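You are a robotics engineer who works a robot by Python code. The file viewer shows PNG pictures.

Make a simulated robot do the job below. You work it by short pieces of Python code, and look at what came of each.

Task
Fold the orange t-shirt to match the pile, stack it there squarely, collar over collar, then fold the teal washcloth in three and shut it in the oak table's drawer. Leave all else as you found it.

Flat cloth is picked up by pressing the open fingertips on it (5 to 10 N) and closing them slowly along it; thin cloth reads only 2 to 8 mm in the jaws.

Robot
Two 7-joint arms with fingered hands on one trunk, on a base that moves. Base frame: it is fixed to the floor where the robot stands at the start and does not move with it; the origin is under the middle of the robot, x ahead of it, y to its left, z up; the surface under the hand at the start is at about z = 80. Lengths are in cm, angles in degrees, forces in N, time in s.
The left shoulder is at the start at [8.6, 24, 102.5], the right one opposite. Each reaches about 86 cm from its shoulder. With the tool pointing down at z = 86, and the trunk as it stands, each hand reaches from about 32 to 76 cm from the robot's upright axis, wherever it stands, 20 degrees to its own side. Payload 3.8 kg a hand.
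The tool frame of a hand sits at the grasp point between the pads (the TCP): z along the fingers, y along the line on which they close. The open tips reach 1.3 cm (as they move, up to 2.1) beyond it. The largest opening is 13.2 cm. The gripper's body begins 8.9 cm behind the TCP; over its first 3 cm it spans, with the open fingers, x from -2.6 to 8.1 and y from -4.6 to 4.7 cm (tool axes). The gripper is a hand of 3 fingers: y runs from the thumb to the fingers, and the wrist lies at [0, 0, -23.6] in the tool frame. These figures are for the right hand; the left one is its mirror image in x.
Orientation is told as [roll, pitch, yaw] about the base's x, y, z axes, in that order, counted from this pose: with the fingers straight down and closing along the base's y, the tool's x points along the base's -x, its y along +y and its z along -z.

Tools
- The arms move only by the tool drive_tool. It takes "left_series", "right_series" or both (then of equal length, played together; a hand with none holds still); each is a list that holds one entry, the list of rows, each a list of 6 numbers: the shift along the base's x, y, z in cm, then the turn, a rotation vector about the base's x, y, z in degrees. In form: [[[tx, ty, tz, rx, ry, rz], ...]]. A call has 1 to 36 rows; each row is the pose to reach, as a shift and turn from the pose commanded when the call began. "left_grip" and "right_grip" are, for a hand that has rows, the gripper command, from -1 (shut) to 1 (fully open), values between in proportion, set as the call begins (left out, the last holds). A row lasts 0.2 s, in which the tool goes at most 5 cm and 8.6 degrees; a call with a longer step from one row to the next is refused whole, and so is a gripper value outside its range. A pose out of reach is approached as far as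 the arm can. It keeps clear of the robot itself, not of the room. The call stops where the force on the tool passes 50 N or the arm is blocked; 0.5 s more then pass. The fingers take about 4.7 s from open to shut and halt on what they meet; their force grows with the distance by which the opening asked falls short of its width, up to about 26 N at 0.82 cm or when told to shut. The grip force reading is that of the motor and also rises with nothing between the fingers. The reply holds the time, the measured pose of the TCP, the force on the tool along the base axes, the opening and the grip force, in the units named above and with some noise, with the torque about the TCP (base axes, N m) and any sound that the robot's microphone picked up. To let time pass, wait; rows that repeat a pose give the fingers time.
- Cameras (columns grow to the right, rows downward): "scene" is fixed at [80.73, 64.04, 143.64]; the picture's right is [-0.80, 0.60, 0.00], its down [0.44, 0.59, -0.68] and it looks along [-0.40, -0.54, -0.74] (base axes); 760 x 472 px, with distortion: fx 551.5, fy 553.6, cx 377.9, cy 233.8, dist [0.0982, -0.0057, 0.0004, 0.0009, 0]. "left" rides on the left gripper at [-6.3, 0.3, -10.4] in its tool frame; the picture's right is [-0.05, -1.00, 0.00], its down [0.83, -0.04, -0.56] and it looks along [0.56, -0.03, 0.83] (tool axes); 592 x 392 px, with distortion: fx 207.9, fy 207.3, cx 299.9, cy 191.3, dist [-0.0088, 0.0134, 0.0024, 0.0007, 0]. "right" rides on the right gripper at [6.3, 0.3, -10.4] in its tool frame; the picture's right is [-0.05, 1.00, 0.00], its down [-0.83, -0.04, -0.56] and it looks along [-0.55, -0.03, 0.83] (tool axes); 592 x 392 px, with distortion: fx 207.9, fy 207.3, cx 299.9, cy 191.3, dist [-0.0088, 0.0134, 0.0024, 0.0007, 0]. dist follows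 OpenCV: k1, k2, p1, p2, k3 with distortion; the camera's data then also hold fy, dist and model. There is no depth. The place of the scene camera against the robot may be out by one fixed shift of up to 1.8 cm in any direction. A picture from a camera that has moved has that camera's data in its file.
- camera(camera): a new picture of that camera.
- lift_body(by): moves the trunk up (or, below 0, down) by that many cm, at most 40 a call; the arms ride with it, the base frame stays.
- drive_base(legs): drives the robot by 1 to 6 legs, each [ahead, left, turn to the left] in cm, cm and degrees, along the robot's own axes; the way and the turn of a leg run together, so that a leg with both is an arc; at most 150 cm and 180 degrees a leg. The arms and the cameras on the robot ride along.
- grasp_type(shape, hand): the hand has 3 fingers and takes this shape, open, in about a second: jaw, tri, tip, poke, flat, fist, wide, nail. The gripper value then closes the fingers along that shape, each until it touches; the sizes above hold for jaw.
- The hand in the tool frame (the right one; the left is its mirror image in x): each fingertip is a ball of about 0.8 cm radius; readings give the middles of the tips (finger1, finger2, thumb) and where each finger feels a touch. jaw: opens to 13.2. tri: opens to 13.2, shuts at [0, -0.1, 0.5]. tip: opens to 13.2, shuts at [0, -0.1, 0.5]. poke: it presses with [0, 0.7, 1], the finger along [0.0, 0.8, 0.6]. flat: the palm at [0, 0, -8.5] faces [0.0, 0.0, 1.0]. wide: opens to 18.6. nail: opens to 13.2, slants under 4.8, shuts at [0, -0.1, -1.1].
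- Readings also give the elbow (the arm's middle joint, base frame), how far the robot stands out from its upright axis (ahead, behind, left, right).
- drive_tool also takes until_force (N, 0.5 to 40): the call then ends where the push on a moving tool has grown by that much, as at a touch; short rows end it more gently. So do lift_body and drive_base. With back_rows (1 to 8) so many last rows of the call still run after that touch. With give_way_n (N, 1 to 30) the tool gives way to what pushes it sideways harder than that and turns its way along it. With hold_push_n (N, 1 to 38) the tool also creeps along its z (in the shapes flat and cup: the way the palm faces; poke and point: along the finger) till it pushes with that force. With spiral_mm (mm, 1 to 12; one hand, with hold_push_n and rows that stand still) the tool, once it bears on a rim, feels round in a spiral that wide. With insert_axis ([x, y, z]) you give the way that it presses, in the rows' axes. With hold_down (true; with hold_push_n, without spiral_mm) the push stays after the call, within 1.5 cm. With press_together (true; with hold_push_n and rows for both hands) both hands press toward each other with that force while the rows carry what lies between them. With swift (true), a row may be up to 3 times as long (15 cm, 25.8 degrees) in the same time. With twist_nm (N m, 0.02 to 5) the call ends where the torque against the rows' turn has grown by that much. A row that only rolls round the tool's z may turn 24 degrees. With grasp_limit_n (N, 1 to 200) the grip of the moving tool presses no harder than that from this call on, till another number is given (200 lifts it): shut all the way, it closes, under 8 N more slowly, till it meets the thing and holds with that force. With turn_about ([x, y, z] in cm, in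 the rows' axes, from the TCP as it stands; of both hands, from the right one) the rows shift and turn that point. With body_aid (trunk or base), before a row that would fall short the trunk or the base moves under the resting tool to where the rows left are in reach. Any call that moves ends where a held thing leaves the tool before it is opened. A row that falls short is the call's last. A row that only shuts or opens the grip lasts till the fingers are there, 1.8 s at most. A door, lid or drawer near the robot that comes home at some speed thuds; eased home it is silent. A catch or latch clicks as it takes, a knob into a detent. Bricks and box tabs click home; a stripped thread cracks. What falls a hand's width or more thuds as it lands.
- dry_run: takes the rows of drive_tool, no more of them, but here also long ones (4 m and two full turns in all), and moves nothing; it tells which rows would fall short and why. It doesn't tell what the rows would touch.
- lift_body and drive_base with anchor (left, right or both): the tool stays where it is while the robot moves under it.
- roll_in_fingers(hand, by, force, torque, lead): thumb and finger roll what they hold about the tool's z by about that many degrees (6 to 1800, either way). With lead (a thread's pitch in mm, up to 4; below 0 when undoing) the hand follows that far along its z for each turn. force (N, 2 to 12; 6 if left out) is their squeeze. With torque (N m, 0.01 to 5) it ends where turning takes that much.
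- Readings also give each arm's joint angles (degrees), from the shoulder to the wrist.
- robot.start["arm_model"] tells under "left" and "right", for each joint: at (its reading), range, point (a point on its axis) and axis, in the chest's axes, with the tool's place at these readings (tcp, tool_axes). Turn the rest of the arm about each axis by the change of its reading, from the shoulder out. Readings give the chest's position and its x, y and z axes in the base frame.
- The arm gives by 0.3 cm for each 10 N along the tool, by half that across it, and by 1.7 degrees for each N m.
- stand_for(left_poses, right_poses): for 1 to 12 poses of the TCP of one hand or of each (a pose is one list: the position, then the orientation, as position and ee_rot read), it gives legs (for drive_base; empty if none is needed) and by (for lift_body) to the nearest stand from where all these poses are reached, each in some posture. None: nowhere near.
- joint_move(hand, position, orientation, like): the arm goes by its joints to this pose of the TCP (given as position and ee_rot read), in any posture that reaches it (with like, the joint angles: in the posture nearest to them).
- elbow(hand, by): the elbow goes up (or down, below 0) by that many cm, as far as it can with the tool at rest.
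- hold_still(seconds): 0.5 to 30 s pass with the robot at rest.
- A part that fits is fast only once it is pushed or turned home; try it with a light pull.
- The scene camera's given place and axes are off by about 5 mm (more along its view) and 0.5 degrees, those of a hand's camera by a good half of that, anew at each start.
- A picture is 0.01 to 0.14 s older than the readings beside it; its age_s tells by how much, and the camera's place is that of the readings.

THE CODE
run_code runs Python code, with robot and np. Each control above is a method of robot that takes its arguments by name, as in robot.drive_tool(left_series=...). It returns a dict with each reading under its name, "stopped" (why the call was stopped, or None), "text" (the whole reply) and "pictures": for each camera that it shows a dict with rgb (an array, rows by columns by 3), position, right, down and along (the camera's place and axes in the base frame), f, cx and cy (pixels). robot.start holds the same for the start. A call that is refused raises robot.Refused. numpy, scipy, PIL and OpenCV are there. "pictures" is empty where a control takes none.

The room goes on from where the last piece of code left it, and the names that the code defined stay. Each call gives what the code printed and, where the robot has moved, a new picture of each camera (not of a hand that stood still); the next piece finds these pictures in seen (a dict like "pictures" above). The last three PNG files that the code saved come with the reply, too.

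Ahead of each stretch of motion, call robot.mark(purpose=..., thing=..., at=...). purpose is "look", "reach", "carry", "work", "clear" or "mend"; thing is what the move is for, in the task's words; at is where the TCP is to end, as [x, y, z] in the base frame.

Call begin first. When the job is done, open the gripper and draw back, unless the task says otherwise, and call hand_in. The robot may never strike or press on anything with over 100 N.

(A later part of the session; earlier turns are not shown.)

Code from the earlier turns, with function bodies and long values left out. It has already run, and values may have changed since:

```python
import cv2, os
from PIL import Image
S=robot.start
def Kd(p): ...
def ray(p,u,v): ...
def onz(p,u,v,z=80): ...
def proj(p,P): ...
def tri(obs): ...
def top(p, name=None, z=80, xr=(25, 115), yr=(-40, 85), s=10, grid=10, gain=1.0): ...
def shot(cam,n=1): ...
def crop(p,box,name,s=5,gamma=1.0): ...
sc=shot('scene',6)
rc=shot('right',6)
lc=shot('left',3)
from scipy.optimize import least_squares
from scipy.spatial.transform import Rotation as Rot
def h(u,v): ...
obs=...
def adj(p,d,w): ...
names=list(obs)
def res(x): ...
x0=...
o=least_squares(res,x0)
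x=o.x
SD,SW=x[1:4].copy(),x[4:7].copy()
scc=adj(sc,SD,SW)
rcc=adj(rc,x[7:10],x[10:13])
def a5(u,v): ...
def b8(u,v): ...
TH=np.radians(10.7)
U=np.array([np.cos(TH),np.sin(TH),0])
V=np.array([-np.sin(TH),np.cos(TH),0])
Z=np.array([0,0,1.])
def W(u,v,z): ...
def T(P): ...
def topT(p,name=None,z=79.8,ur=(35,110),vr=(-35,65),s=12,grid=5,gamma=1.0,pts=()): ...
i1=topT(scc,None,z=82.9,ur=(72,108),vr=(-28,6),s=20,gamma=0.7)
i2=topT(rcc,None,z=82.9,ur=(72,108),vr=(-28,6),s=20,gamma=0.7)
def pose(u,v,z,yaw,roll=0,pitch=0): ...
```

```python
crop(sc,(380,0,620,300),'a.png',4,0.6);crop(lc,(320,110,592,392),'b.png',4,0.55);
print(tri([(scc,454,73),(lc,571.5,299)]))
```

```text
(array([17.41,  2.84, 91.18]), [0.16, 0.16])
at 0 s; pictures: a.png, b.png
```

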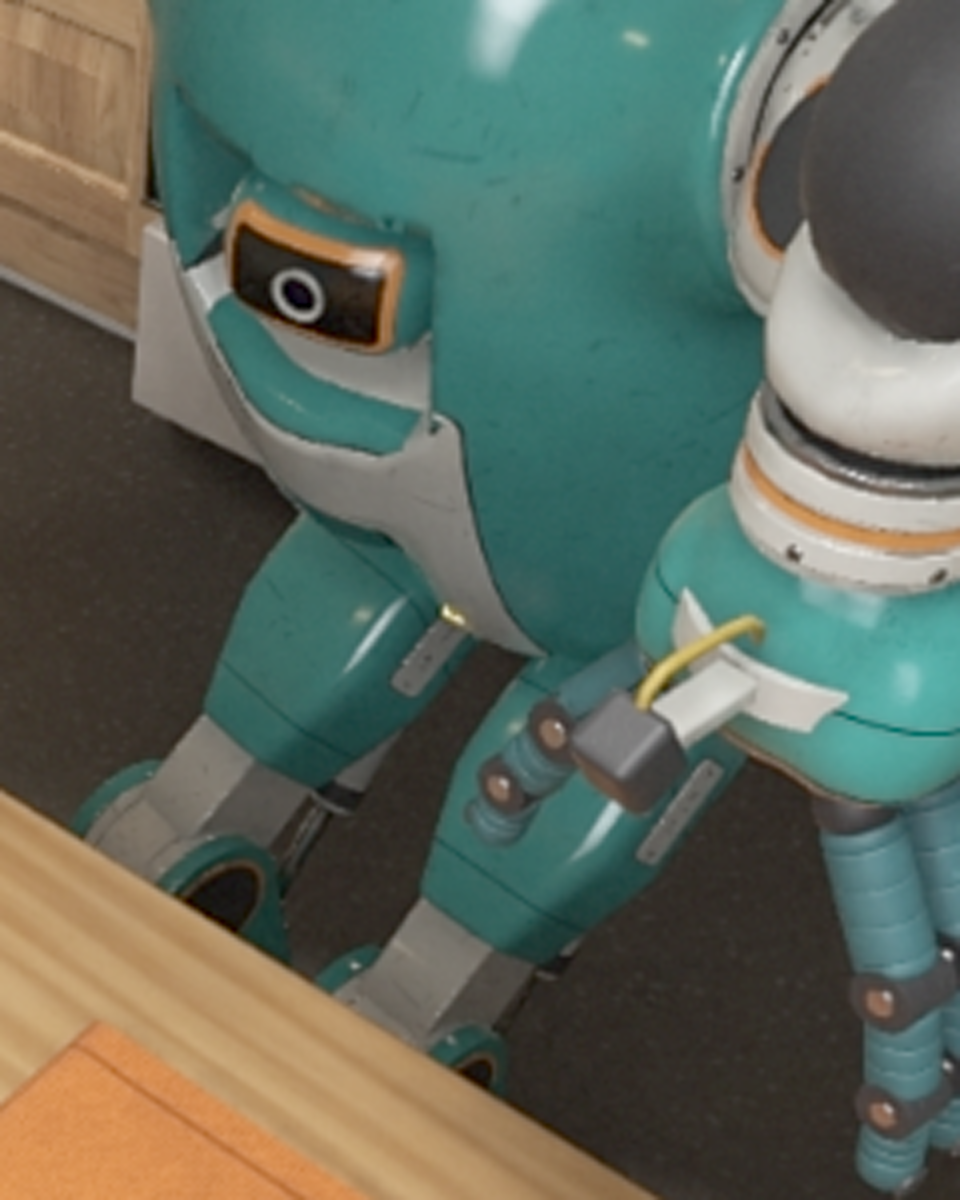

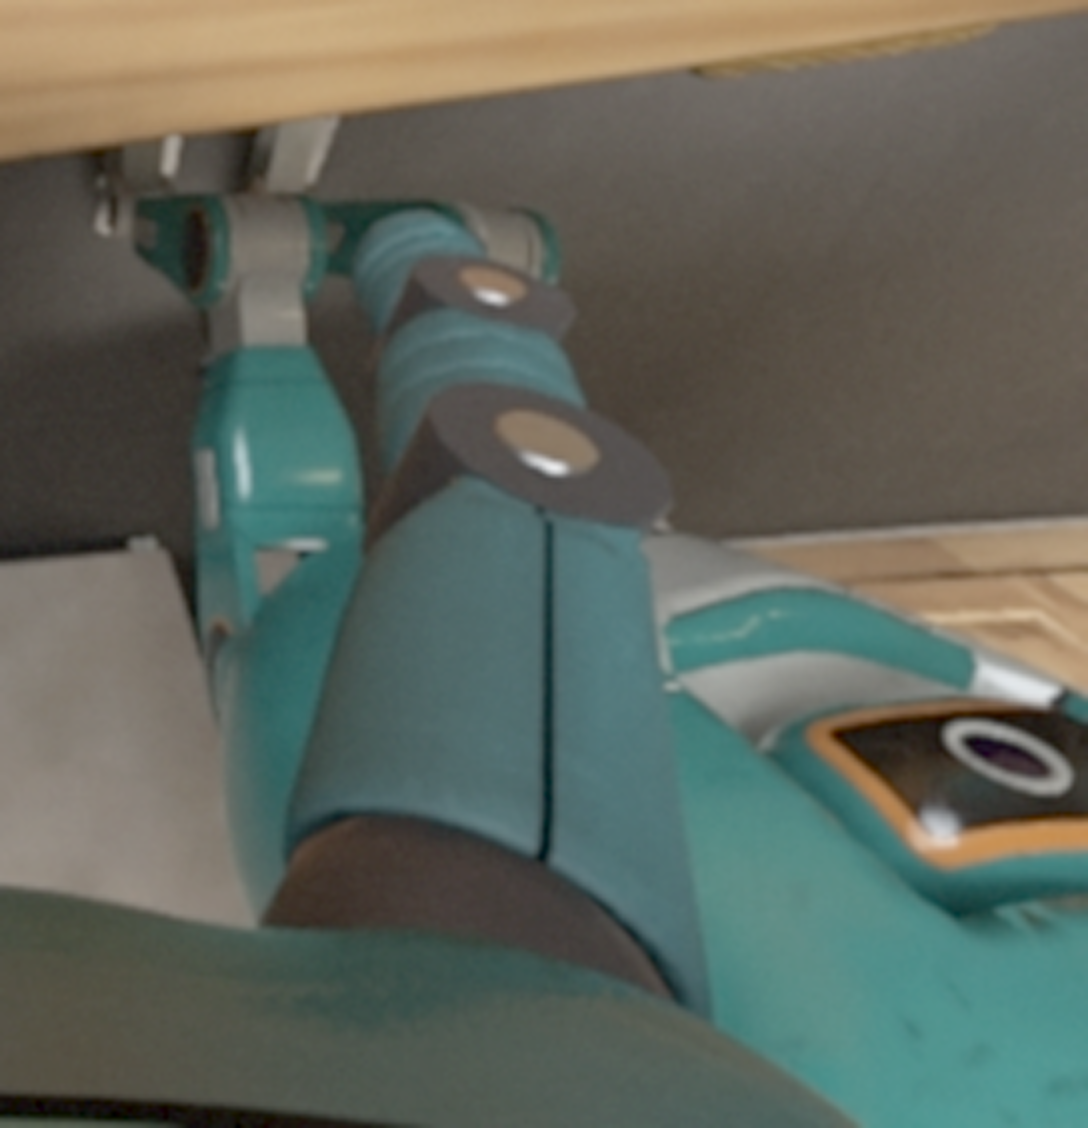

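```python
sa=lambda u,v:(380+u/4,v/4); lb=lambda u,v:(320+u/4,110+v/4)
for n,a,b in [('thigh end L out',(490,942),(240,347)),('thigh end L in',(422,897),(305,347)),('knee hub',(470,1075),(197,250)),('lip bolt',(436,427),(672,686)),('lip right',(213,305),(972,680)),('plate',(680,812),(207,487))]:
    print(n,tri([(scc,*sa(*a)),(lc,*lb(*b))]))
for nm,L,R in [('L only 99',[pose(98,-1,85,-79)],None),('R only 98',None,[pose(98,-1,85,100)]),('R only 98b',None,[pose(98,-1,85,-79)]),('R only 92',None,[pose(92,-1,85,10)]),('L only 92',[pose(92,-1,85,10)],None),
  ('L 96 tilt',[list(W(96,-1,85))+[0,-30,10.7]],None)]:
    kw={}
    if L:kw['left_poses']=L
    if R:kw['right_poses']=R
    print(nm,robot.stand_for(**kw)['text'])
print(robot.dry_run(right_series=[[[40,0,-13,0,0,0]]])['text'])
```

```text
thigh end L out (array([ 6.04, 13.49, 51.22]), [0.35, 0.35])
thigh end L in (array([ 3.48,  5.96, 47.12]), [0.06, 0.06])
knee hub (array([17.43, 21.57, 56.1 ]), [0.05, 0.05])
lip bolt (array([15.48, 10.41, 87.8 ]), [0.01, 0.01])
lip right (array([12.86, -6.67, 84.49]), [0.21, 0.21])
plate (array([-4.84, 15.57, 56.84]), [0.03, 0.03])
L only 99 legs: [[30.0, 7.5, 0.0], [0.0, 0.0, -30.0]]
by: 10.0
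R only 98 legs: [[22.5, 15.0, 0.0], [0.0, 0.0, 60.0]]
by: 0.0
R only 98b legs: [[22.5, 15.0, 0.0], [0.0, 0.0, 60.0]]
by: 0.0
R only 92 legs: [[22.5, 22.5, 0.0], [0.0, 0.0, 30.0]]
by: 0.0
L only 92 legs: [[22.5, 7.5, 0.0], [0.0, 0.0, -30.0]]
by: 0.0
L 96 tilt legs: [[22.5, 7.5, 0.0], [0.0, 0.0, -15.0]]
by: 0.0
right hand would fall short: row 1 (row 1: the arm is stretched; short by 21.5 cm and 0.0 degrees; no clear posture reaches the last pose from here; it does with the base 30.0 cm ahead and 0.0 to the left; with body_aid the robot looks for a place from which the rows are in reach)
right fingertips at the last pose, as now bent (base frame): [[86.8, 6.3, 80.8], [89.2, 6.3, 80.9], [87.8, -8.6, 80.9]]
at 0 s; pictures: scene
```

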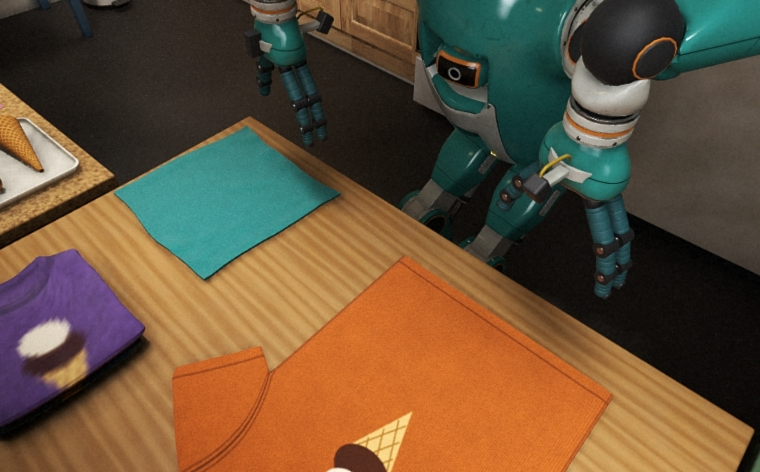

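```python
import time
R0=np.diag([-1.,1,-1])
def Rrpy(rpy): return Rot.from_euler('xyz',rpy,degrees=True).as_matrix()@R0
def rpy(R): return Rot.from_matrix(R@R0).as_euler('xyz',degrees=True)
def rv(ax,deg): return Rot.from_rotvec(np.radians(deg)*np.asarray(ax,float)).as_matrix()
def ORI(yaw=0,lu=0,lv=0):
    # yaw relative to table; the wrist leans toward +u by lu, toward +v by lv (deg)
    w=-np.radians(lv)*U+np.radians(lu)*V
    return Rot.from_rotvec(w).as_matrix()@rv(Z,yaw+10.7)@R0
last=dict(S)
CMD={hn:(np.array(S[hn+'_position']),Rrpy(S[hn+'_ee_rot'])) for hn in('left','right')}
def row(p0,Ra,p,Rb): return list(map(float,np.r_[p-p0,np.degrees(Rot.from_matrix(Rb@Ra.T).as_rotvec())]))
def virt(stand,P,R):
    # stand=(u,v,heading rel. table) -> equivalent pose for the present base
    bx,by,bh=last['robot x, y, heading']
    A=rv(Z,bh-(stand[2]+10.7))
    return A@(P-W(stand[0],stand[1],0))+np.array([bx,by,0]),A@R
def dry(stand,L=None,R=None,show=True):
    kw={}
    for hn,ps in(('left',L),('right',R)):
        if ps:
            kw[hn+'_series']=[[row(*CMD[hn],*(virt(stand,P,Q) if stand else (P,Q))) for P,Q in ps]]
    r=robot.dry_run(**kw)
    t='\n'.join(l for l in r['text'].split('\n') if 'fingertips' not in l)
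    if show: print(stand,t)
    return r
def sidepath(vf,sg,lean=25,lu=0):
    L=[(W(86.5,vf,88),ORI(0,lu)),(W(86.5,vf,80.8),ORI(0,lu)),(W(86.5,vf+sg*9,90),ORI(0,lu)),(W(86,vf+sg*19,98),ORI(0,lu)),(W(86.5,vf+sg*9,88),ORI(0,lu,-sg*lean/2)),(W(86.5,vf,81.3),ORI(0,lu,-sg*lean))]
    R=[(W(49.5,vf,88),ORI()),(W(49.5,vf,80.8),ORI()),(W(49.5,vf+sg*7,88),ORI()),(W(50,vf+sg*14,93),ORI()),(W(49.5,vf+sg*7,86),ORI(0,0,-sg*lean/2)),(W(49.5,vf,81.3),ORI(0,0,-sg*lean))]
    return L,R
L1,R1=sidepath(21.5,1);L2,R2=sidepath(40,-1)
t0=time.time()
for st in [(18,25,-15),(18,30,-30),(18,38,-30),(20,32,-20),(16,35,-40)]:
    dry(st,L1+L2,R1+R2)
print(time.time()-t0)
```

```text
(18, 25, -15) left hand would fall short: row 6 (row 6: the arm is stretched; short by 0.5 cm and 1.0 degrees; another posture of the arm reaches the last pose; with body_aid the robot looks for a place from which the rows are in reach)
right hand would fall short: row 12 (row 12: the arm would meet the other arm; short by 3.2 cm and 5.0 degrees; another posture of the arm reaches the last pose; with body_aid the robot looks for a place from which the rows are in reach)
(18, 30, -30) right hand would fall short: row 12 (row 12: the arm would meet the other arm; short by 4.5 cm and 6.0 degrees; another posture of the arm reaches the last pose; with body_aid the robot looks for a place from which the rows are in reach)
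(18, 38, -30) left hand would fall short: row 6 (row 6: the arm is stretched; short by 2.1 cm and 2.0 degrees; another posture of the arm reaches the last pose; with body_aid the robot looks for a place from which the rows are in reach)
(20, 32, -20) left hand would fall short: row 6 (row 6: the arm is stretched; short by 0.8 cm and 1.0 degrees; another posture of the arm reaches the last pose; with body_aid the robot looks for a place from which the rows are in reach)
right hand would fall short: row 12 (row 12: the arm would meet the other arm; short by 0.6 cm and 1.0 degrees; another posture of the arm reaches the last pose; with body_aid the robot looks for a place from which the rows are in reach)
(16, 35, -40) right hand would fall short: row 12 (row 12: the arm would meet the other arm; short by 3.6 cm and 5.0 degrees; no clear posture reaches the last pose from here; it does with the base -7.1 cm ahead and 7.1 to the left; it does with the tool turned by [2.0, 14.0, -4.0] degrees about the base axes; with body_aid the robot looks for a place from which the rows are in reach)
3.211151599884033
at 0 s; pictures: scene
```

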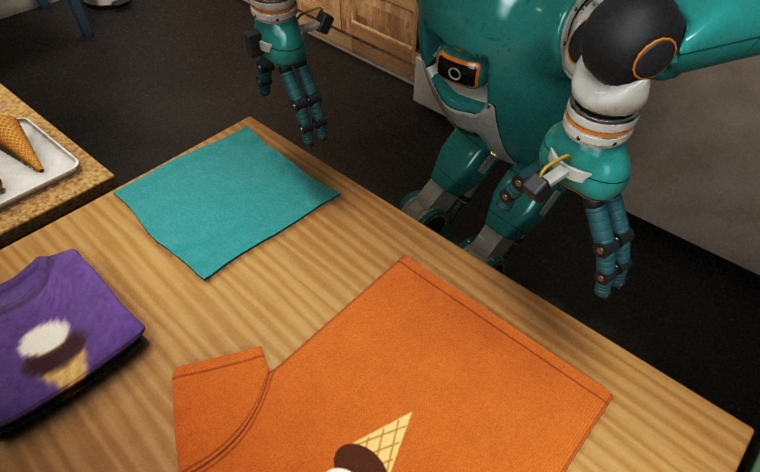

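```python
import re
def short(r):
    t=r['text'];o=[]
    for l in t.split('\n'):
        if 'fall short' in l:
            o.append(l.split(' ')[0]+':'+re.sub(r'; (another|no clear|with body).*','',l.split('fall short:')[1]))
    return ' | '.join(o) if o else 'OK'
L1,R1=sidepath(21.5,1,20);L2,R2=sidepath(40,-1,20)
for st in [(20,34,-25),(20,34,-30),(20,36,-30),(19,34,-30),(21,36,-25)]:
    print(st,short(dry(st,L1+L2,R1+R2,False)))
# half-fold pick
for st in [(20,34,-30),(20,30,0),(22,20,-15)]:
    L=[(W(65,40,95),ORI(45)),(W(69.5,37.5,88),ORI(90)),(W(69.5,37.5,81),ORI(90)),(W(69.5,37.5,106),ORI(90))]
    R=[(W(65,20,95),ORI(45)),(W(69.5,24,88),ORI(90)),(W(69.5,24,81),ORI(90)),(W(69.5,24,106),ORI(90))]
    print('pick',st,short(dry(st,L,R,False)))
for st in [(22,-5,-15),(24,-5,-10),(24,0,-20),(22,-10,-20)]:
  for luL,luR in[(-15,-15),(-25,-25),(-35,-35)]:
    L=[(W(80,10,105),ORI(0,luL)),(W(96,-22,104),ORI(0,luL)),(W(96,-11,94),ORI(0,luL,10)),(W(96,-1,85.5),ORI(0,luL,20))]
    R=[(W(60,-10,105),ORI(0,luR)),(W(83,-22,104),ORI(0,luR)),(W(83,-11,94),ORI(0,luR,10)),(W(83,-1,85.5),ORI(0,luR,20))]
    print('pile',st,luL,luR,short(dry(st,L,R,False)))
```

```text
(20, 34, -25) OK
(20, 34, -30) right: row 12 (row 12: the arm would meet the other arm; short by 1.8 cm and 2.0 degrees
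(20, 36, -30) OK
(19, 34, -30) right: row 12 (row 12: the arm would meet the other arm; short by 0.7 cm and 1.0 degrees
(21, 36, -25) OK
pick (20, 34, -30) OK
pick (20, 30, 0) OK
pick (22, 20, -15) OK
pile (22, -5, -15) -15 -15 left: row 2, 3 (row 2: the arm is stretched; short by 6.9 cm and 0.0 degrees | right: row 3, 4 (row 3: the arm would meet the other arm; short by 10.7 cm and 8.0 degrees
pile (22, -5, -15) -25 -25 left: row 2 (row 2: the arm is stretched; short by 2.6 cm and 0.0 degrees
pile (22, -5, -15) -35 -35 OK
pile (24, -5, -10) -15 -15 left: row 2, 3 (row 2: the arm is stretched; short by 7.6 cm and 0.0 degrees
pile (24, -5, -10) -25 -25 left: row 2 (row 2: the arm is stretched; short by 3.3 cm and 0.0 degrees
pile (24, -5, -10) -35 -35 OK
pile (24, 0, -20) -15 -15 left: row 2, 3 (row 2: the arm is stretched; short by 5.7 cm and 0.0 degrees
pile (24, 0, -20) -25 -25 left: row 2 (row 2: the arm is stretched; short by 1.9 cm and 0.0 degrees
pile (24, 0, -20) -35 -35 OK
pile (22, -10, -20) -15 -15 left: row 2 (row 2: the arm is stretched; short by 1.2 cm and 0.0 degrees | right: row 4 (row 4: the arm is stretched; short by 11.7 cm and 9.0 degrees
pile (22, -10, -20) -25 -25 right: row 4 (row 4: joint 2 at its end (1 is at the shoulder); short by 4.7 cm and 3.0 degrees
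pile (22, -10, -20) -35 -35 right: row 4 (row 4: joint 2 at its end (1 is at the shoulder); short by 0.5 cm and 0.0 degrees; the last pose is in reach with the trunk moved by -5.0 cm
at 0 s; pictures: scene
```

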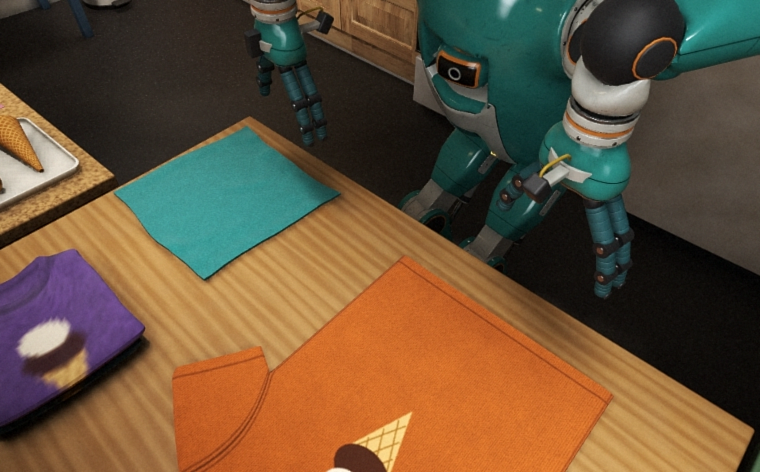

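```python
def upd(r,sync=False):
    global last
    last={**last,**{k:v for k,v in r.items() if k!='pictures'}}
    if sync:
        for hn in('left','right'):
            CMD[hn]=(np.array(last[hn+'_position'],float),Rrpy(last[hn+'_ee_rot']))
    return r
def status(r=None):
    r=r or last
    if r.get('stopped'): print('STOPPED:',r['stopped'])
    for hn in('left','right'):
        if hn+'_position' in r:
            print(hn,'uvz',T(r[hn+'_position']),'rot',r[hn+'_ee_rot'],'F',T(r[hn+'_contact_force']),'open',r[hn+'_opening'],'grip',r[hn+'_finger_force'])
def standnow():
    bx,by,bh=last['robot x, y, heading'];return np.r_[T([bx,by,0])[:2],bh-10.7]
def leg_to(st):
    bx,by,bh=last['robot x, y, heading']
    d=rv(Z,-bh)@(W(st[0],st[1],0)-np.array([bx,by,0]));th=np.radians(st[2]+10.7-bh)
    if abs(th)<1e-3: return [float(d[0]),float(d[1]),0.]
    M=np.array([[np.sin(th),-(1-np.cos(th))],[1-np.cos(th),np.sin(th)]])/th
    a=np.linalg.solve(M,d[:2]);return [float(a[0]),float(a[1]),float(np.degrees(th))]
lg=leg_to((20,34.5,-25));print(lg)
robot.mark(purpose='reach',thing='orange t-shirt',at=list(map(float,W(86.5,21.5,81))))
r=upd(robot.drive_base(legs=[lg]),True);print(r['text']);print(standnow())
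```

```text
[8.618032077869286, 39.15833212275464, -14.4]
time: 4.0
left_position: [61.27, 67.39, 97.62]
left_ee_rot: [0.5, 0.3, -14.9]
left_contact_force: [-0.2, 0.0, 0.1]
left_torque: [0.0, -0.03, -0.01]
left_opening: 13.19
left_finger_force: 0.1
left_shape: jaw
left_fingertips: [[-1.22, 7.38, 0.49], [1.21, 7.43, 0.5], [0.0, -7.52, 0.45]]
left_joint angles: [57.4, 130.1, -19.8, 112.2, -54.0, 86.6, -68.7]
left_elbow: [35.83, 82.9, 121.5]
right_position: [59.33, 23.48, 94.32]
right_ee_rot: [0.3, -0.1, -15.3]
right_contact_force: [-0.2, 0.1, -0.2]
right_torque: [-0.01, -0.02, -0.01]
right_opening: 13.19
right_finger_force: 0.1
right_shape: jaw
right_fingertips: [[1.25, 7.37, 0.45], [-1.21, 7.46, 0.51], [0.01, -7.47, 0.43]]
right_joint angles: [130.2, 45.6, -71.5, 95.4, 105.5, -97.4, -9.1]
right_elbow: [44.61, -2.11, 113.19]
trunk travel left (down, up): [-33.6, 14.5]
robot x, y, heading: [13.41, 37.0, -14.7]
stands out: [52.0, 28.0, 58.0, 36.0]
chest position: [18.08, 35.54, 103.6]
chest axes: [[0.8363, -0.2204, -0.502], [0.2551, 0.9669, 0.0006], [0.4853, -0.1285, 0.8649]]
[ 20.05  33.87 -25.4 ]
at 4 s; pictures: scene, right, left
```

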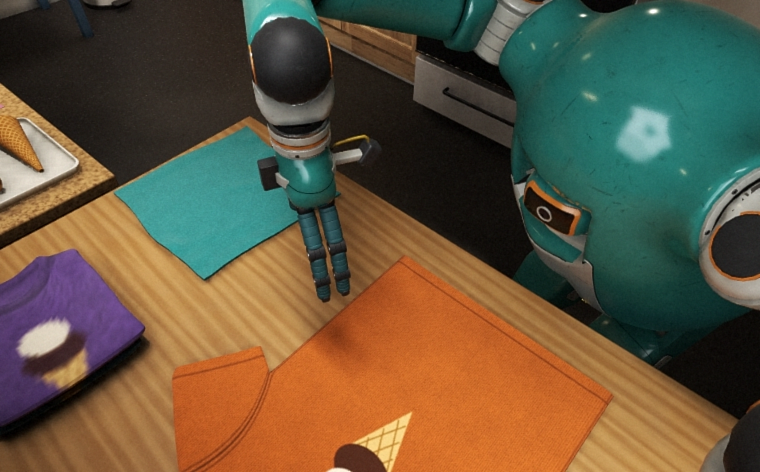

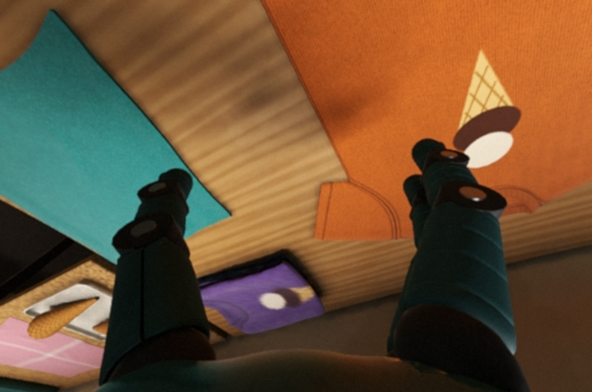

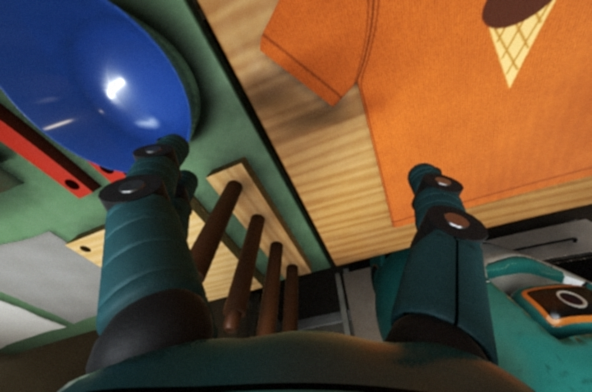

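```python
r1=shot('right',4);l1=shot('left',4)
topT(r1,'a.png');topT(l1,'b.png',vr=(5,105),ur=(25,100))
lc1=l1
```

```text
at 4 s; pictures: a.png, b.png
```

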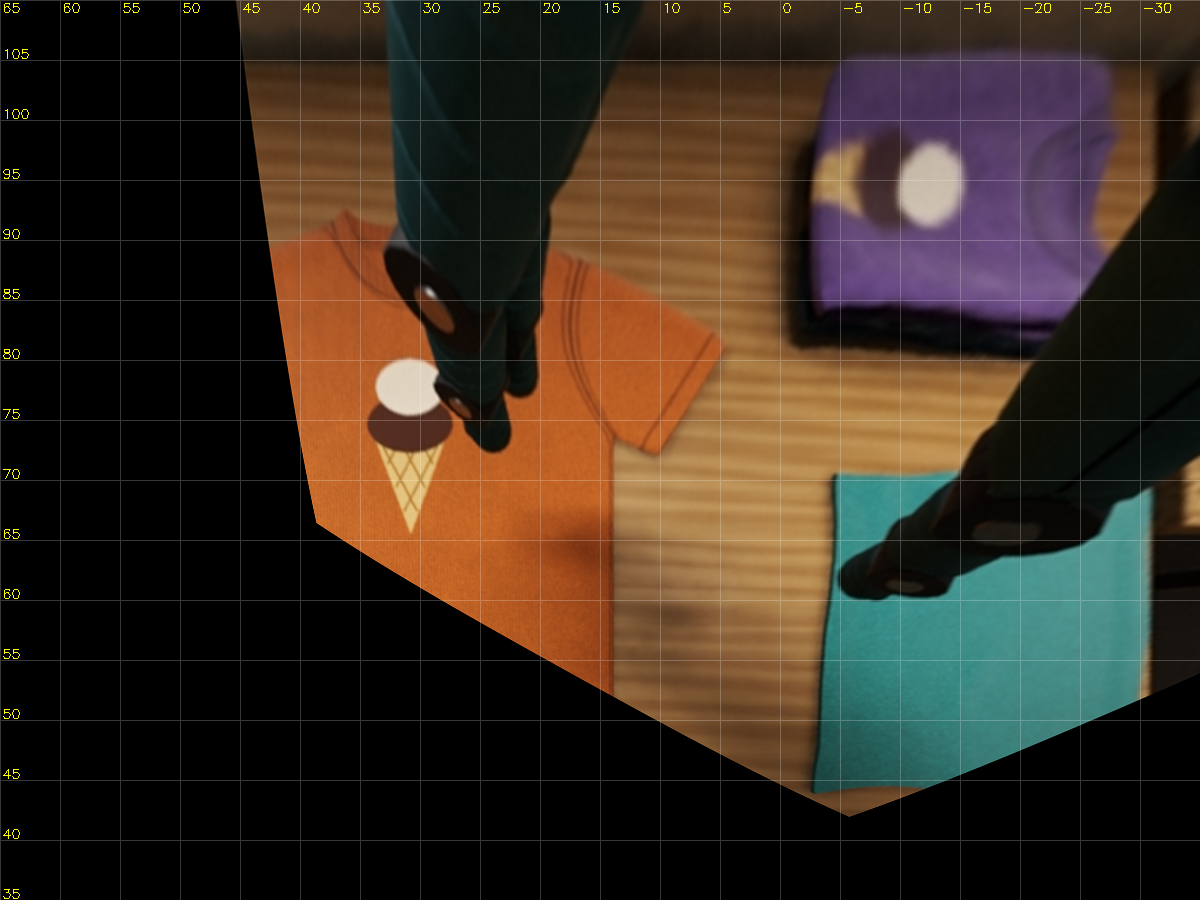

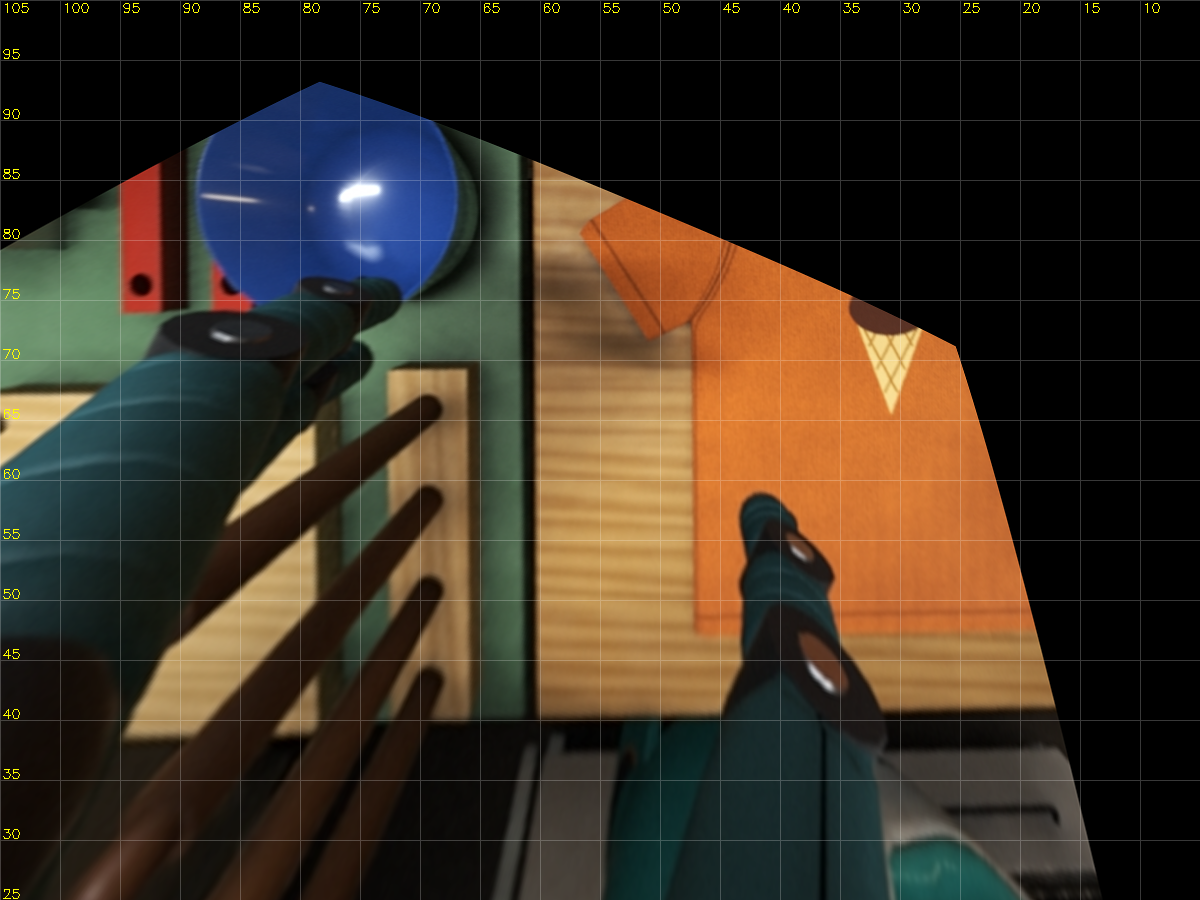

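```python
from scipy.interpolate import PchipInterpolator
def cur(hn): return np.array(last[hn+'_position'],float),Rrpy(last[hn+'_ee_rot'])
def G(w): return float(np.clip(2*w/13.2-1,-1,1))
def plan(L=None,R=None,step=3.5,rstep=6.5,nmin=1,ease=True,hold=0):
    paths={k:[cur(k)]+list(v) for k,v in(('left',L),('right',R)) if v}
    m=len(next(iter(paths.values())));assert all(len(v)==m for v in paths.values())
    X={k:np.array([row(*v[0],*q) for q in v]) for k,v in paths.items()}
    seg=np.max([np.maximum(np.linalg.norm(np.diff(x[:,:3],axis=0),axis=1)/step,np.linalg.norm(np.diff(x[:,3:],axis=0),axis=1)/rstep) for x in X.values()],0)+1e-3
    s=np.r_[0,np.cumsum(seg)]
    n=max(nmin,int(np.ceil(s[-1]*(1.2 if ease else 1))))
    while True:
        t=np.arange(1,n+1)/n
        if ease:
            tt=np.linspace(0,1,400);vel=np.minimum(1,0.3+np.minimum(tt,1-tt)/0.2*0.7);c=np.r_[0,np.cumsum((vel[1:]+vel[:-1]))];t=np.interp(t,tt,c/c[-1])
        out={k:(PchipInterpolator(s,x)(t*s[-1])) for k,x in X.items()}
        ok=all(np.linalg.norm(np.diff(np.vstack([np.zeros(6),o])[:,:3],axis=0),axis=1).max()<4.9 and np.linalg.norm(np.diff(np.vstack([np.zeros(6),o])[:,3:],axis=0),axis=1).max()<8.4 for o in out.values())
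        if ok:break
        n+=1
    return {k+'_series':[o.tolist()+[o[-1].tolist()]*hold] for k,o in out.items()}
def go(L=None,R=None,gl=None,gr=None,check=True,step=3.5,rstep=6.5,nmin=1,ease=True,hold=0,**kw):
    s=plan(L,R,step,rstep,nmin,ease,hold)
    if check:
        d=short(robot.dry_run(**s))
        if d!='OK':
            print('NOT MOVED:',d);return None
    if gl is not None:kw['left_grip']=G(gl)
    if gr is not None:kw['right_grip']=G(gr)
    r=upd(robot.drive_tool(**s,**kw),True);status(r)
    for l in r['text'].split('\n'):
        if not re.match(r'(left_|right_|time|trunk|robot x|stands|chest)',l):print('  >',l)
    return r
def mark(p,t,at): robot.mark(purpose=p,thing=t,at=[float(a) for a in at])
mark('reach','orange t-shirt',W(86.8,21.2,82))
r=go(L=[(W(82,36,95),ORI(-10)),(W(86.8,21.2,84.5),ORI(0))],R=[(W(54,18,91),ORI(-10)),(W(49.8,21.2,84.5),ORI(0))],gl=4.6,gr=4.6,nmin=16)
print(r['text'])
```

```text
left uvz [86.77 21.27 84.46] rot [0.0, 0.0, 10.7] F [ 0.1  -0.02  0.3 ] open 4.43 grip 0.1
right uvz [49.84 21.32 84.47] rot [-0.2, -0.1, 10.7] F [0.22 0.06 0.4 ] open 4.54 grip 0.0
  > left joints allow a turn about the tool's z of: [140.0, -200.0]
  > right joints allow a turn about the tool's z of: [190.0, -170.0]
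time: 9.7
left_position: [81.31, 37.01, 84.46]
left_ee_rot: [0.0, 0.0, 10.7]
left_contact_force: [0.1, 0.0, 0.3]
left_torque: [0.01, 0.01, 0.0]
left_opening: 4.43
left_finger_force: 0.1
left_shape: jaw
left_fingertips: [[-1.15, 3.17, 0.51], [1.15, 3.02, 0.47], [0.02, -3.19, 0.54]]
left_joint angles: [122.4, 49.8, -86.1, 60.6, -78.3, 87.4, -27.5]
left_elbow: [60.59, 58.61, 108.92]
right_position: [45.02, 30.2, 84.47]
right_ee_rot: [-0.2, -0.1, 10.7]
right_contact_force: [0.2, 0.1, 0.4]
right_torque: [-0.01, 0.03, 0.0]
right_opening: 4.54
right_finger_force: 0.0
right_shape: jaw
right_fingertips: [[1.2, 2.98, 0.44], [-1.17, 2.95, 0.47], [-0.03, -3.19, 0.45]]
right_joint angles: [124.0, 38.7, -74.4, 125.0, 97.8, -87.9, -1.8]
right_elbow: [46.61, 0.4, 108.88]
left joints allow a turn about the tool's z of: [140.0, -200.0]
right joints allow a turn about the tool's z of: [190.0, -170.0]
trunk travel left (down, up): [-33.6, 14.5]
robot x, y, heading: [13.42, 37.02, -14.7]
stands out: [74.0, 28.0, 40.0, 33.0]
chest position: [18.1, 35.63, 103.61]
chest axes: [[0.8364, -0.2206, -0.5018], [0.2551, 0.9669, 0.0], [0.4852, -0.128, 0.865]]
at 10 s; pictures: scene, right, left
```

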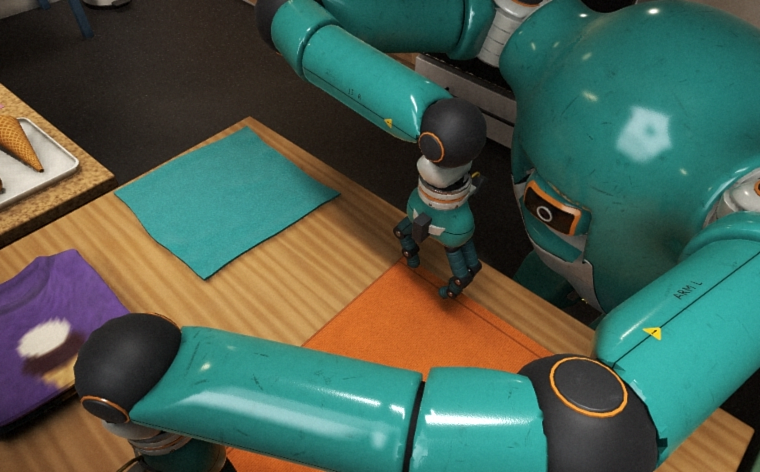

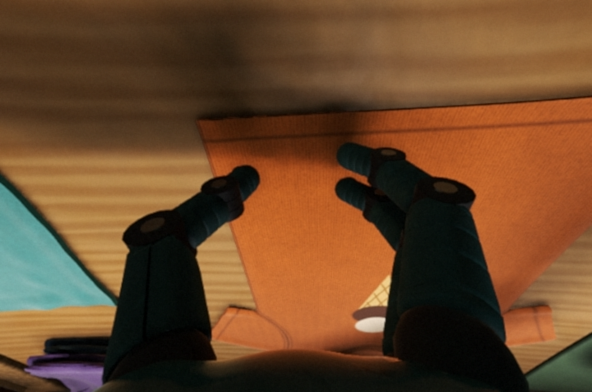

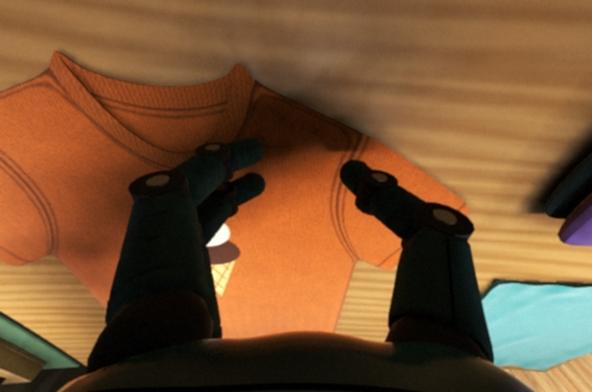

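```python
def tips(hn):
    p,R=cur(hn);return [T(p+R@np.array(t)) for t in last[hn+'_fingertips']]
def both(z=79.8,url=(70,100),urr=(38,68),vr=(0,40),name='a.png',s=18,gamma=0.8):
    a=topT(seen['left'],None,z=z,ur=url,vr=vr,s=s,gamma=gamma,pts=[t[:2] for t in tips('left')])
    b=topT(seen['right'],None,z=z,ur=urr,vr=vr,s=s,gamma=gamma,pts=[t[:2] for t in tips('right')])
    Image.fromarray(np.vstack([a,b])).save(name)
both()
```

```text
at 10 s; pictures: a.png
```

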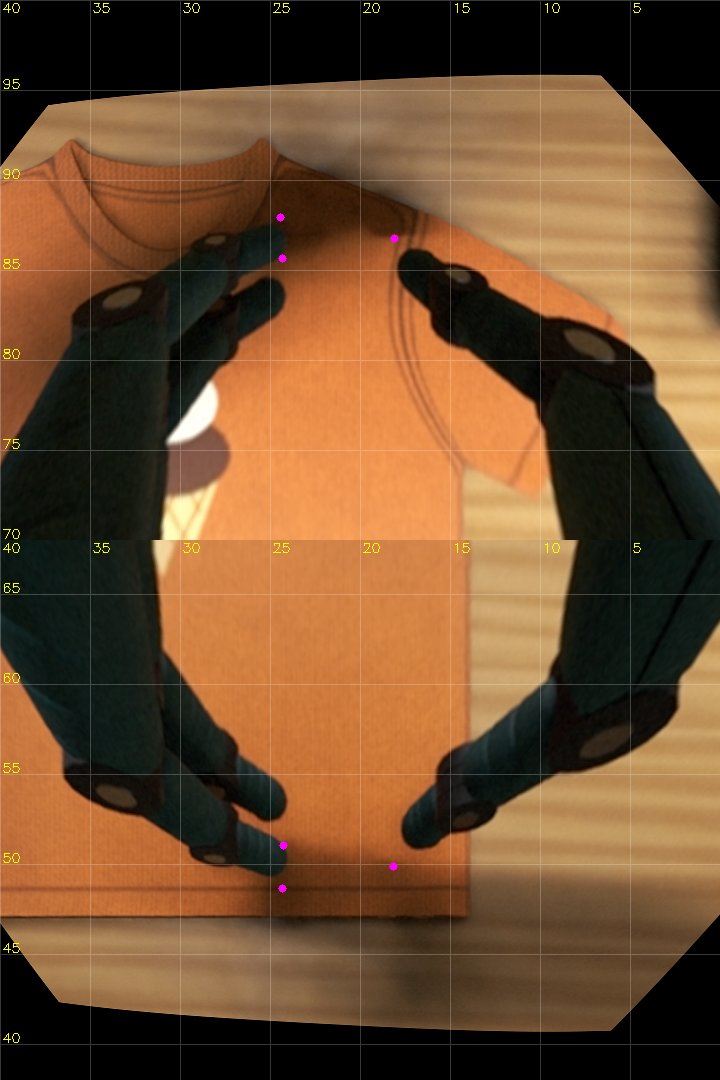

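```python
def still(hands,n): return {hn+'_series':[[[0]*6]*n] for hn in hands}
def raw(**kw):
    r=upd(robot.drive_tool(**kw),True);status(r)
    for l in r['text'].split('\n'):
        if not re.match(r'(left_|right_|time|trunk|robot x|stands|chest|(left|right) joints)',l):print('  >',l)
    return r
r=go(L=[(W(86.8,21.2,81.7),ORI(0))],R=[(W(49.8,21.2,81.7),ORI(0))],step=1.2)
r=raw(**still(['left','right'],6),hold_push_n=7)
print(r['text'])
```

```text
left uvz [86.88 21.22 81.7 ] rot [0.0, 0.0, 10.7] F [0.12 0.08 0.1 ] open 4.43 grip 0.0
right uvz [49.8  21.23 81.7 ] rot [0.2, 0.3, 10.7] F [ 0.29  0.45 -0.2 ] open 4.54 grip 0.0
  > left joints allow a turn about the tool's z of: [140.0, -200.0]
  > right joints allow a turn about the tool's z of: [170.0, -170.0]
left uvz [86.85 21.22 81.09] rot [0.2, -0.2, 10.7] F [0.86 0.24 6.1 ] open 4.72 grip 0.0
right uvz [49.81 21.21 81.38] rot [0.4, 0.1, 10.7] F [-1.44 -0.64  6.9 ] open 4.7 grip 0.0
time: 12.6
left_position: [81.4, 36.98, 81.09]
left_ee_rot: [0.2, -0.2, 10.7]
left_contact_force: [0.8, 0.4, 6.1]
left_mean force: [0.6, 0.42, 4.28]
left_torque: [0.16, 0.04, -0.03]
left_opening: 4.72
left_finger_force: 0.0
left_shape: jaw
left_fingertips: [[-1.15, 3.17, 0.51], [1.15, 3.02, 0.47], [-0.04, -3.25, 0.42]]
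left_joint angles: [119.4, 48.9, -86.6, 60.7, -79.8, 84.3, -27.4]
left_elbow: [60.8, 58.39, 107.2]
right_position: [45.01, 30.09, 81.38]
right_ee_rot: [0.4, 0.1, 10.7]
right_contact_force: [-1.3, -0.9, 6.9]
right_mean force: [-0.45, -0.26, 5.39]
right_torque: [0.1, -0.01, 0.03]
right_opening: 4.7
right_finger_force: 0.0
right_shape: jaw
right_fingertips: [[1.18, 3.12, 0.49], [-1.27, 3.05, 0.51], [-0.03, -3.19, 0.45]]
right_joint angles: [120.4, 38.2, -77.1, 125.5, 93.1, -86.0, -1.9]
right_elbow: [46.8, 0.1, 106.71]
left joints allow a turn about the tool's z of: [140.0, -200.0]
right joints allow a turn about the tool's z of: [170.0, -170.0]
trunk travel left (down, up): [-33.6, 14.5]
robot x, y, heading: [13.42, 37.02, -14.7]
stands out: [74.0, 28.0, 40.0, 34.0]
chest position: [18.02, 35.64, 103.61]
chest axes: [[0.8367, -0.2207, -0.5012], [0.2551, 0.9669, 0.0002], [0.4845, -0.128, 0.8654]]
at 13 s; pictures: scene, right, left
```

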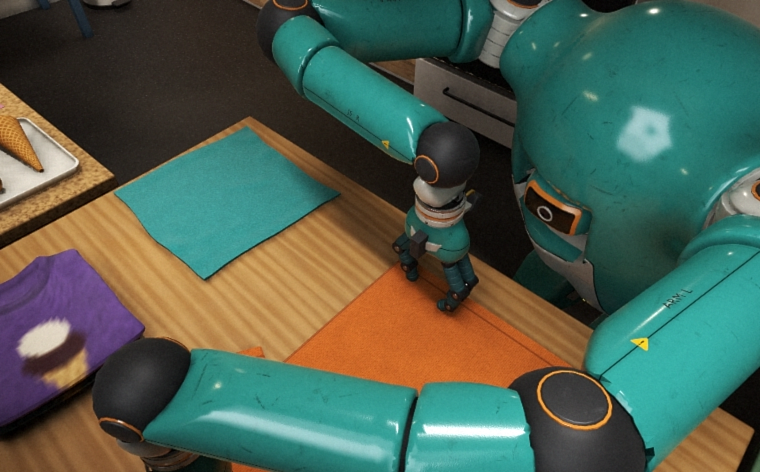

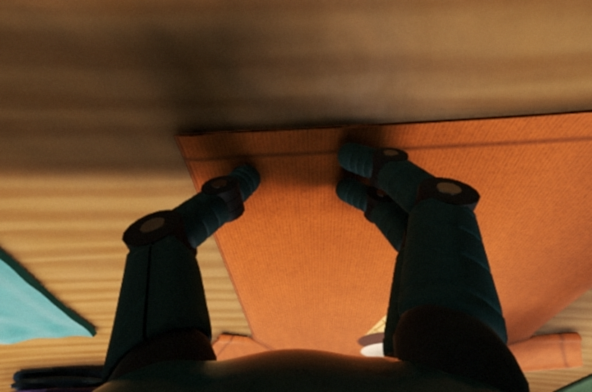

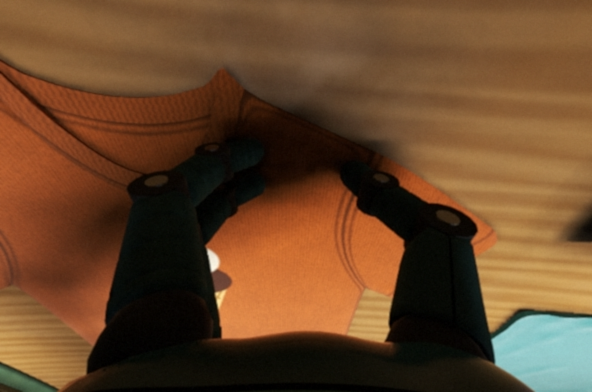

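```python
mark('work','orange t-shirt',W(86.8,21.2,81))
r=raw(**still(['left','right'],12),hold_push_n=7,left_grip=-1,right_grip=-1)
print(r['text'])
both()
```

```text
left uvz [86.82 21.18 81.1 ] rot [-0.1, -0.2, 10.7] F [0.11 1.1  7.5 ] open 0.0 grip 25.3
right uvz [49.82 21.26 81.43] rot [0.3, -0.1, 10.7] F [1.56 0.72 5.9 ] open 0.0 grip 25.8
time: 17.9
left_position: [81.38, 36.93, 81.1]
left_ee_rot: [-0.1, -0.2, 10.7]
left_contact_force: [-0.1, 1.1, 7.5]
left_mean force: [-0.06, 0.93, 6.74]
left_torque: [0.01, -0.02, -0.03]
left_opening: 0.0
left_finger_force: 25.3
left_shape: jaw
left_fingertips: [[-1.15, 0.84, 0.51], [1.19, 0.67, 0.46], [0.09, -0.7, 0.39]]
left_joint angles: [119.3, 49.1, -86.4, 60.9, -79.8, 84.1, -27.3]
left_elbow: [60.81, 58.5, 107.08]
right_position: [45.01, 30.14, 81.43]
right_ee_rot: [0.3, -0.1, 10.7]
right_contact_force: [1.4, 1.0, 5.9]
right_mean force: [1.28, 0.82, 6.6]
right_torque: [-0.07, -0.02, 0.01]
right_opening: 0.0
right_finger_force: 25.8
right_shape: jaw
right_fingertips: [[1.22, 0.56, 0.48], [-1.21, 0.62, 0.49], [0.02, -1.01, 0.41]]
right_joint angles: [120.6, 38.1, -77.0, 125.5, 93.0, -86.1, -1.6]
right_elbow: [46.8, 0.19, 106.8]
left joints allow a turn about the tool's z of: [140.0, -200.0]
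right joints allow a turn about the tool's z of: [170.0, -170.0]
trunk travel left (down, up): [-33.6, 14.5]
robot x, y, heading: [13.42, 37.02, -14.7]
stands out: [74.0, 28.0, 40.0, 34.0]
chest position: [18.03, 35.66, 103.61]
chest axes: [[0.8367, -0.2207, -0.5012], [0.2551, 0.9669, 0.0], [0.4846, -0.1278, 0.8654]]
at 18 s; pictures: scene, right, left, a.png
```

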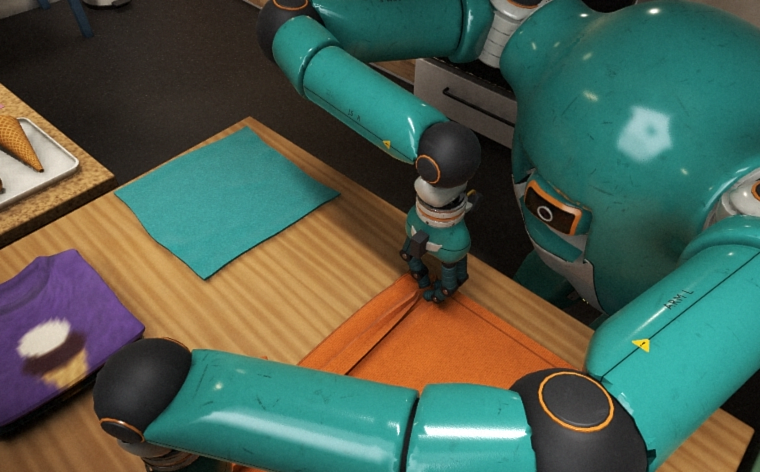

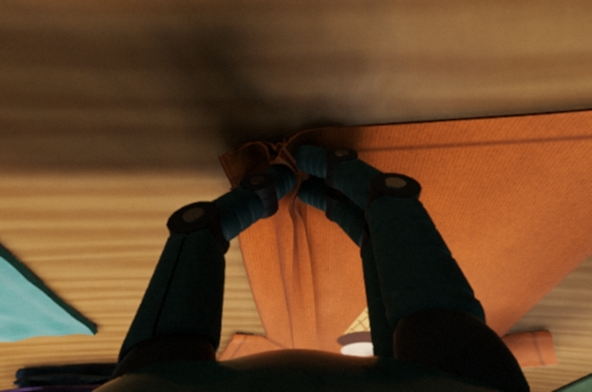

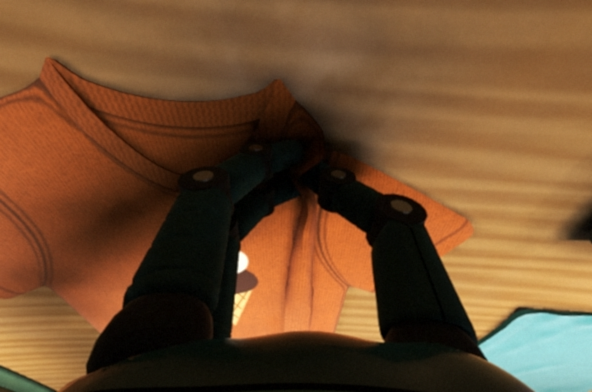

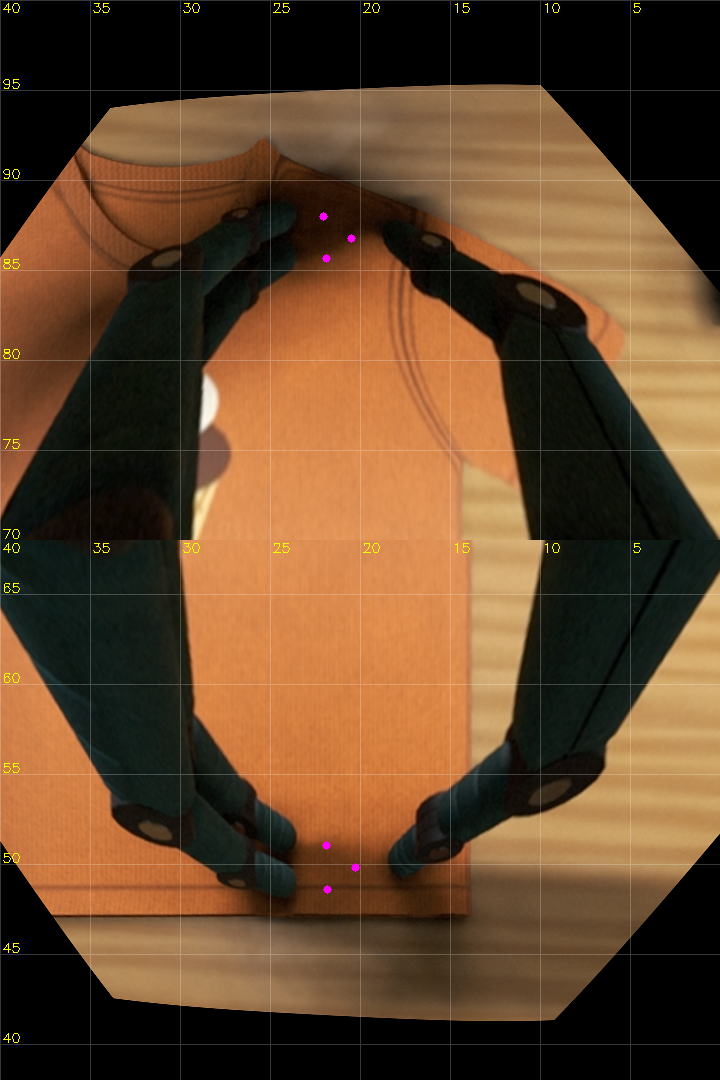

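```python
status()
pl=shot('left',4);pr=shot('right',4);ps=shot('scene',2)
crop(pl,(200,60,420,260),'a.png',4,0.5);crop(pr,(190,90,410,290),'b.png',4,0.55);crop(ps,(280,220,520,400),'c.png',4,0.8);
```

```text
left uvz [86.82 21.18 81.1 ] rot [-0.1, -0.2, 10.7] F [0.11 1.1  7.5 ] open 0.0 grip 25.3
right uvz [49.82 21.26 81.43] rot [0.3, -0.1, 10.7] F [1.56 0.72 5.9 ] open 0.0 grip 25.8
at 18 s; pictures: a.png, b.png, c.png
```

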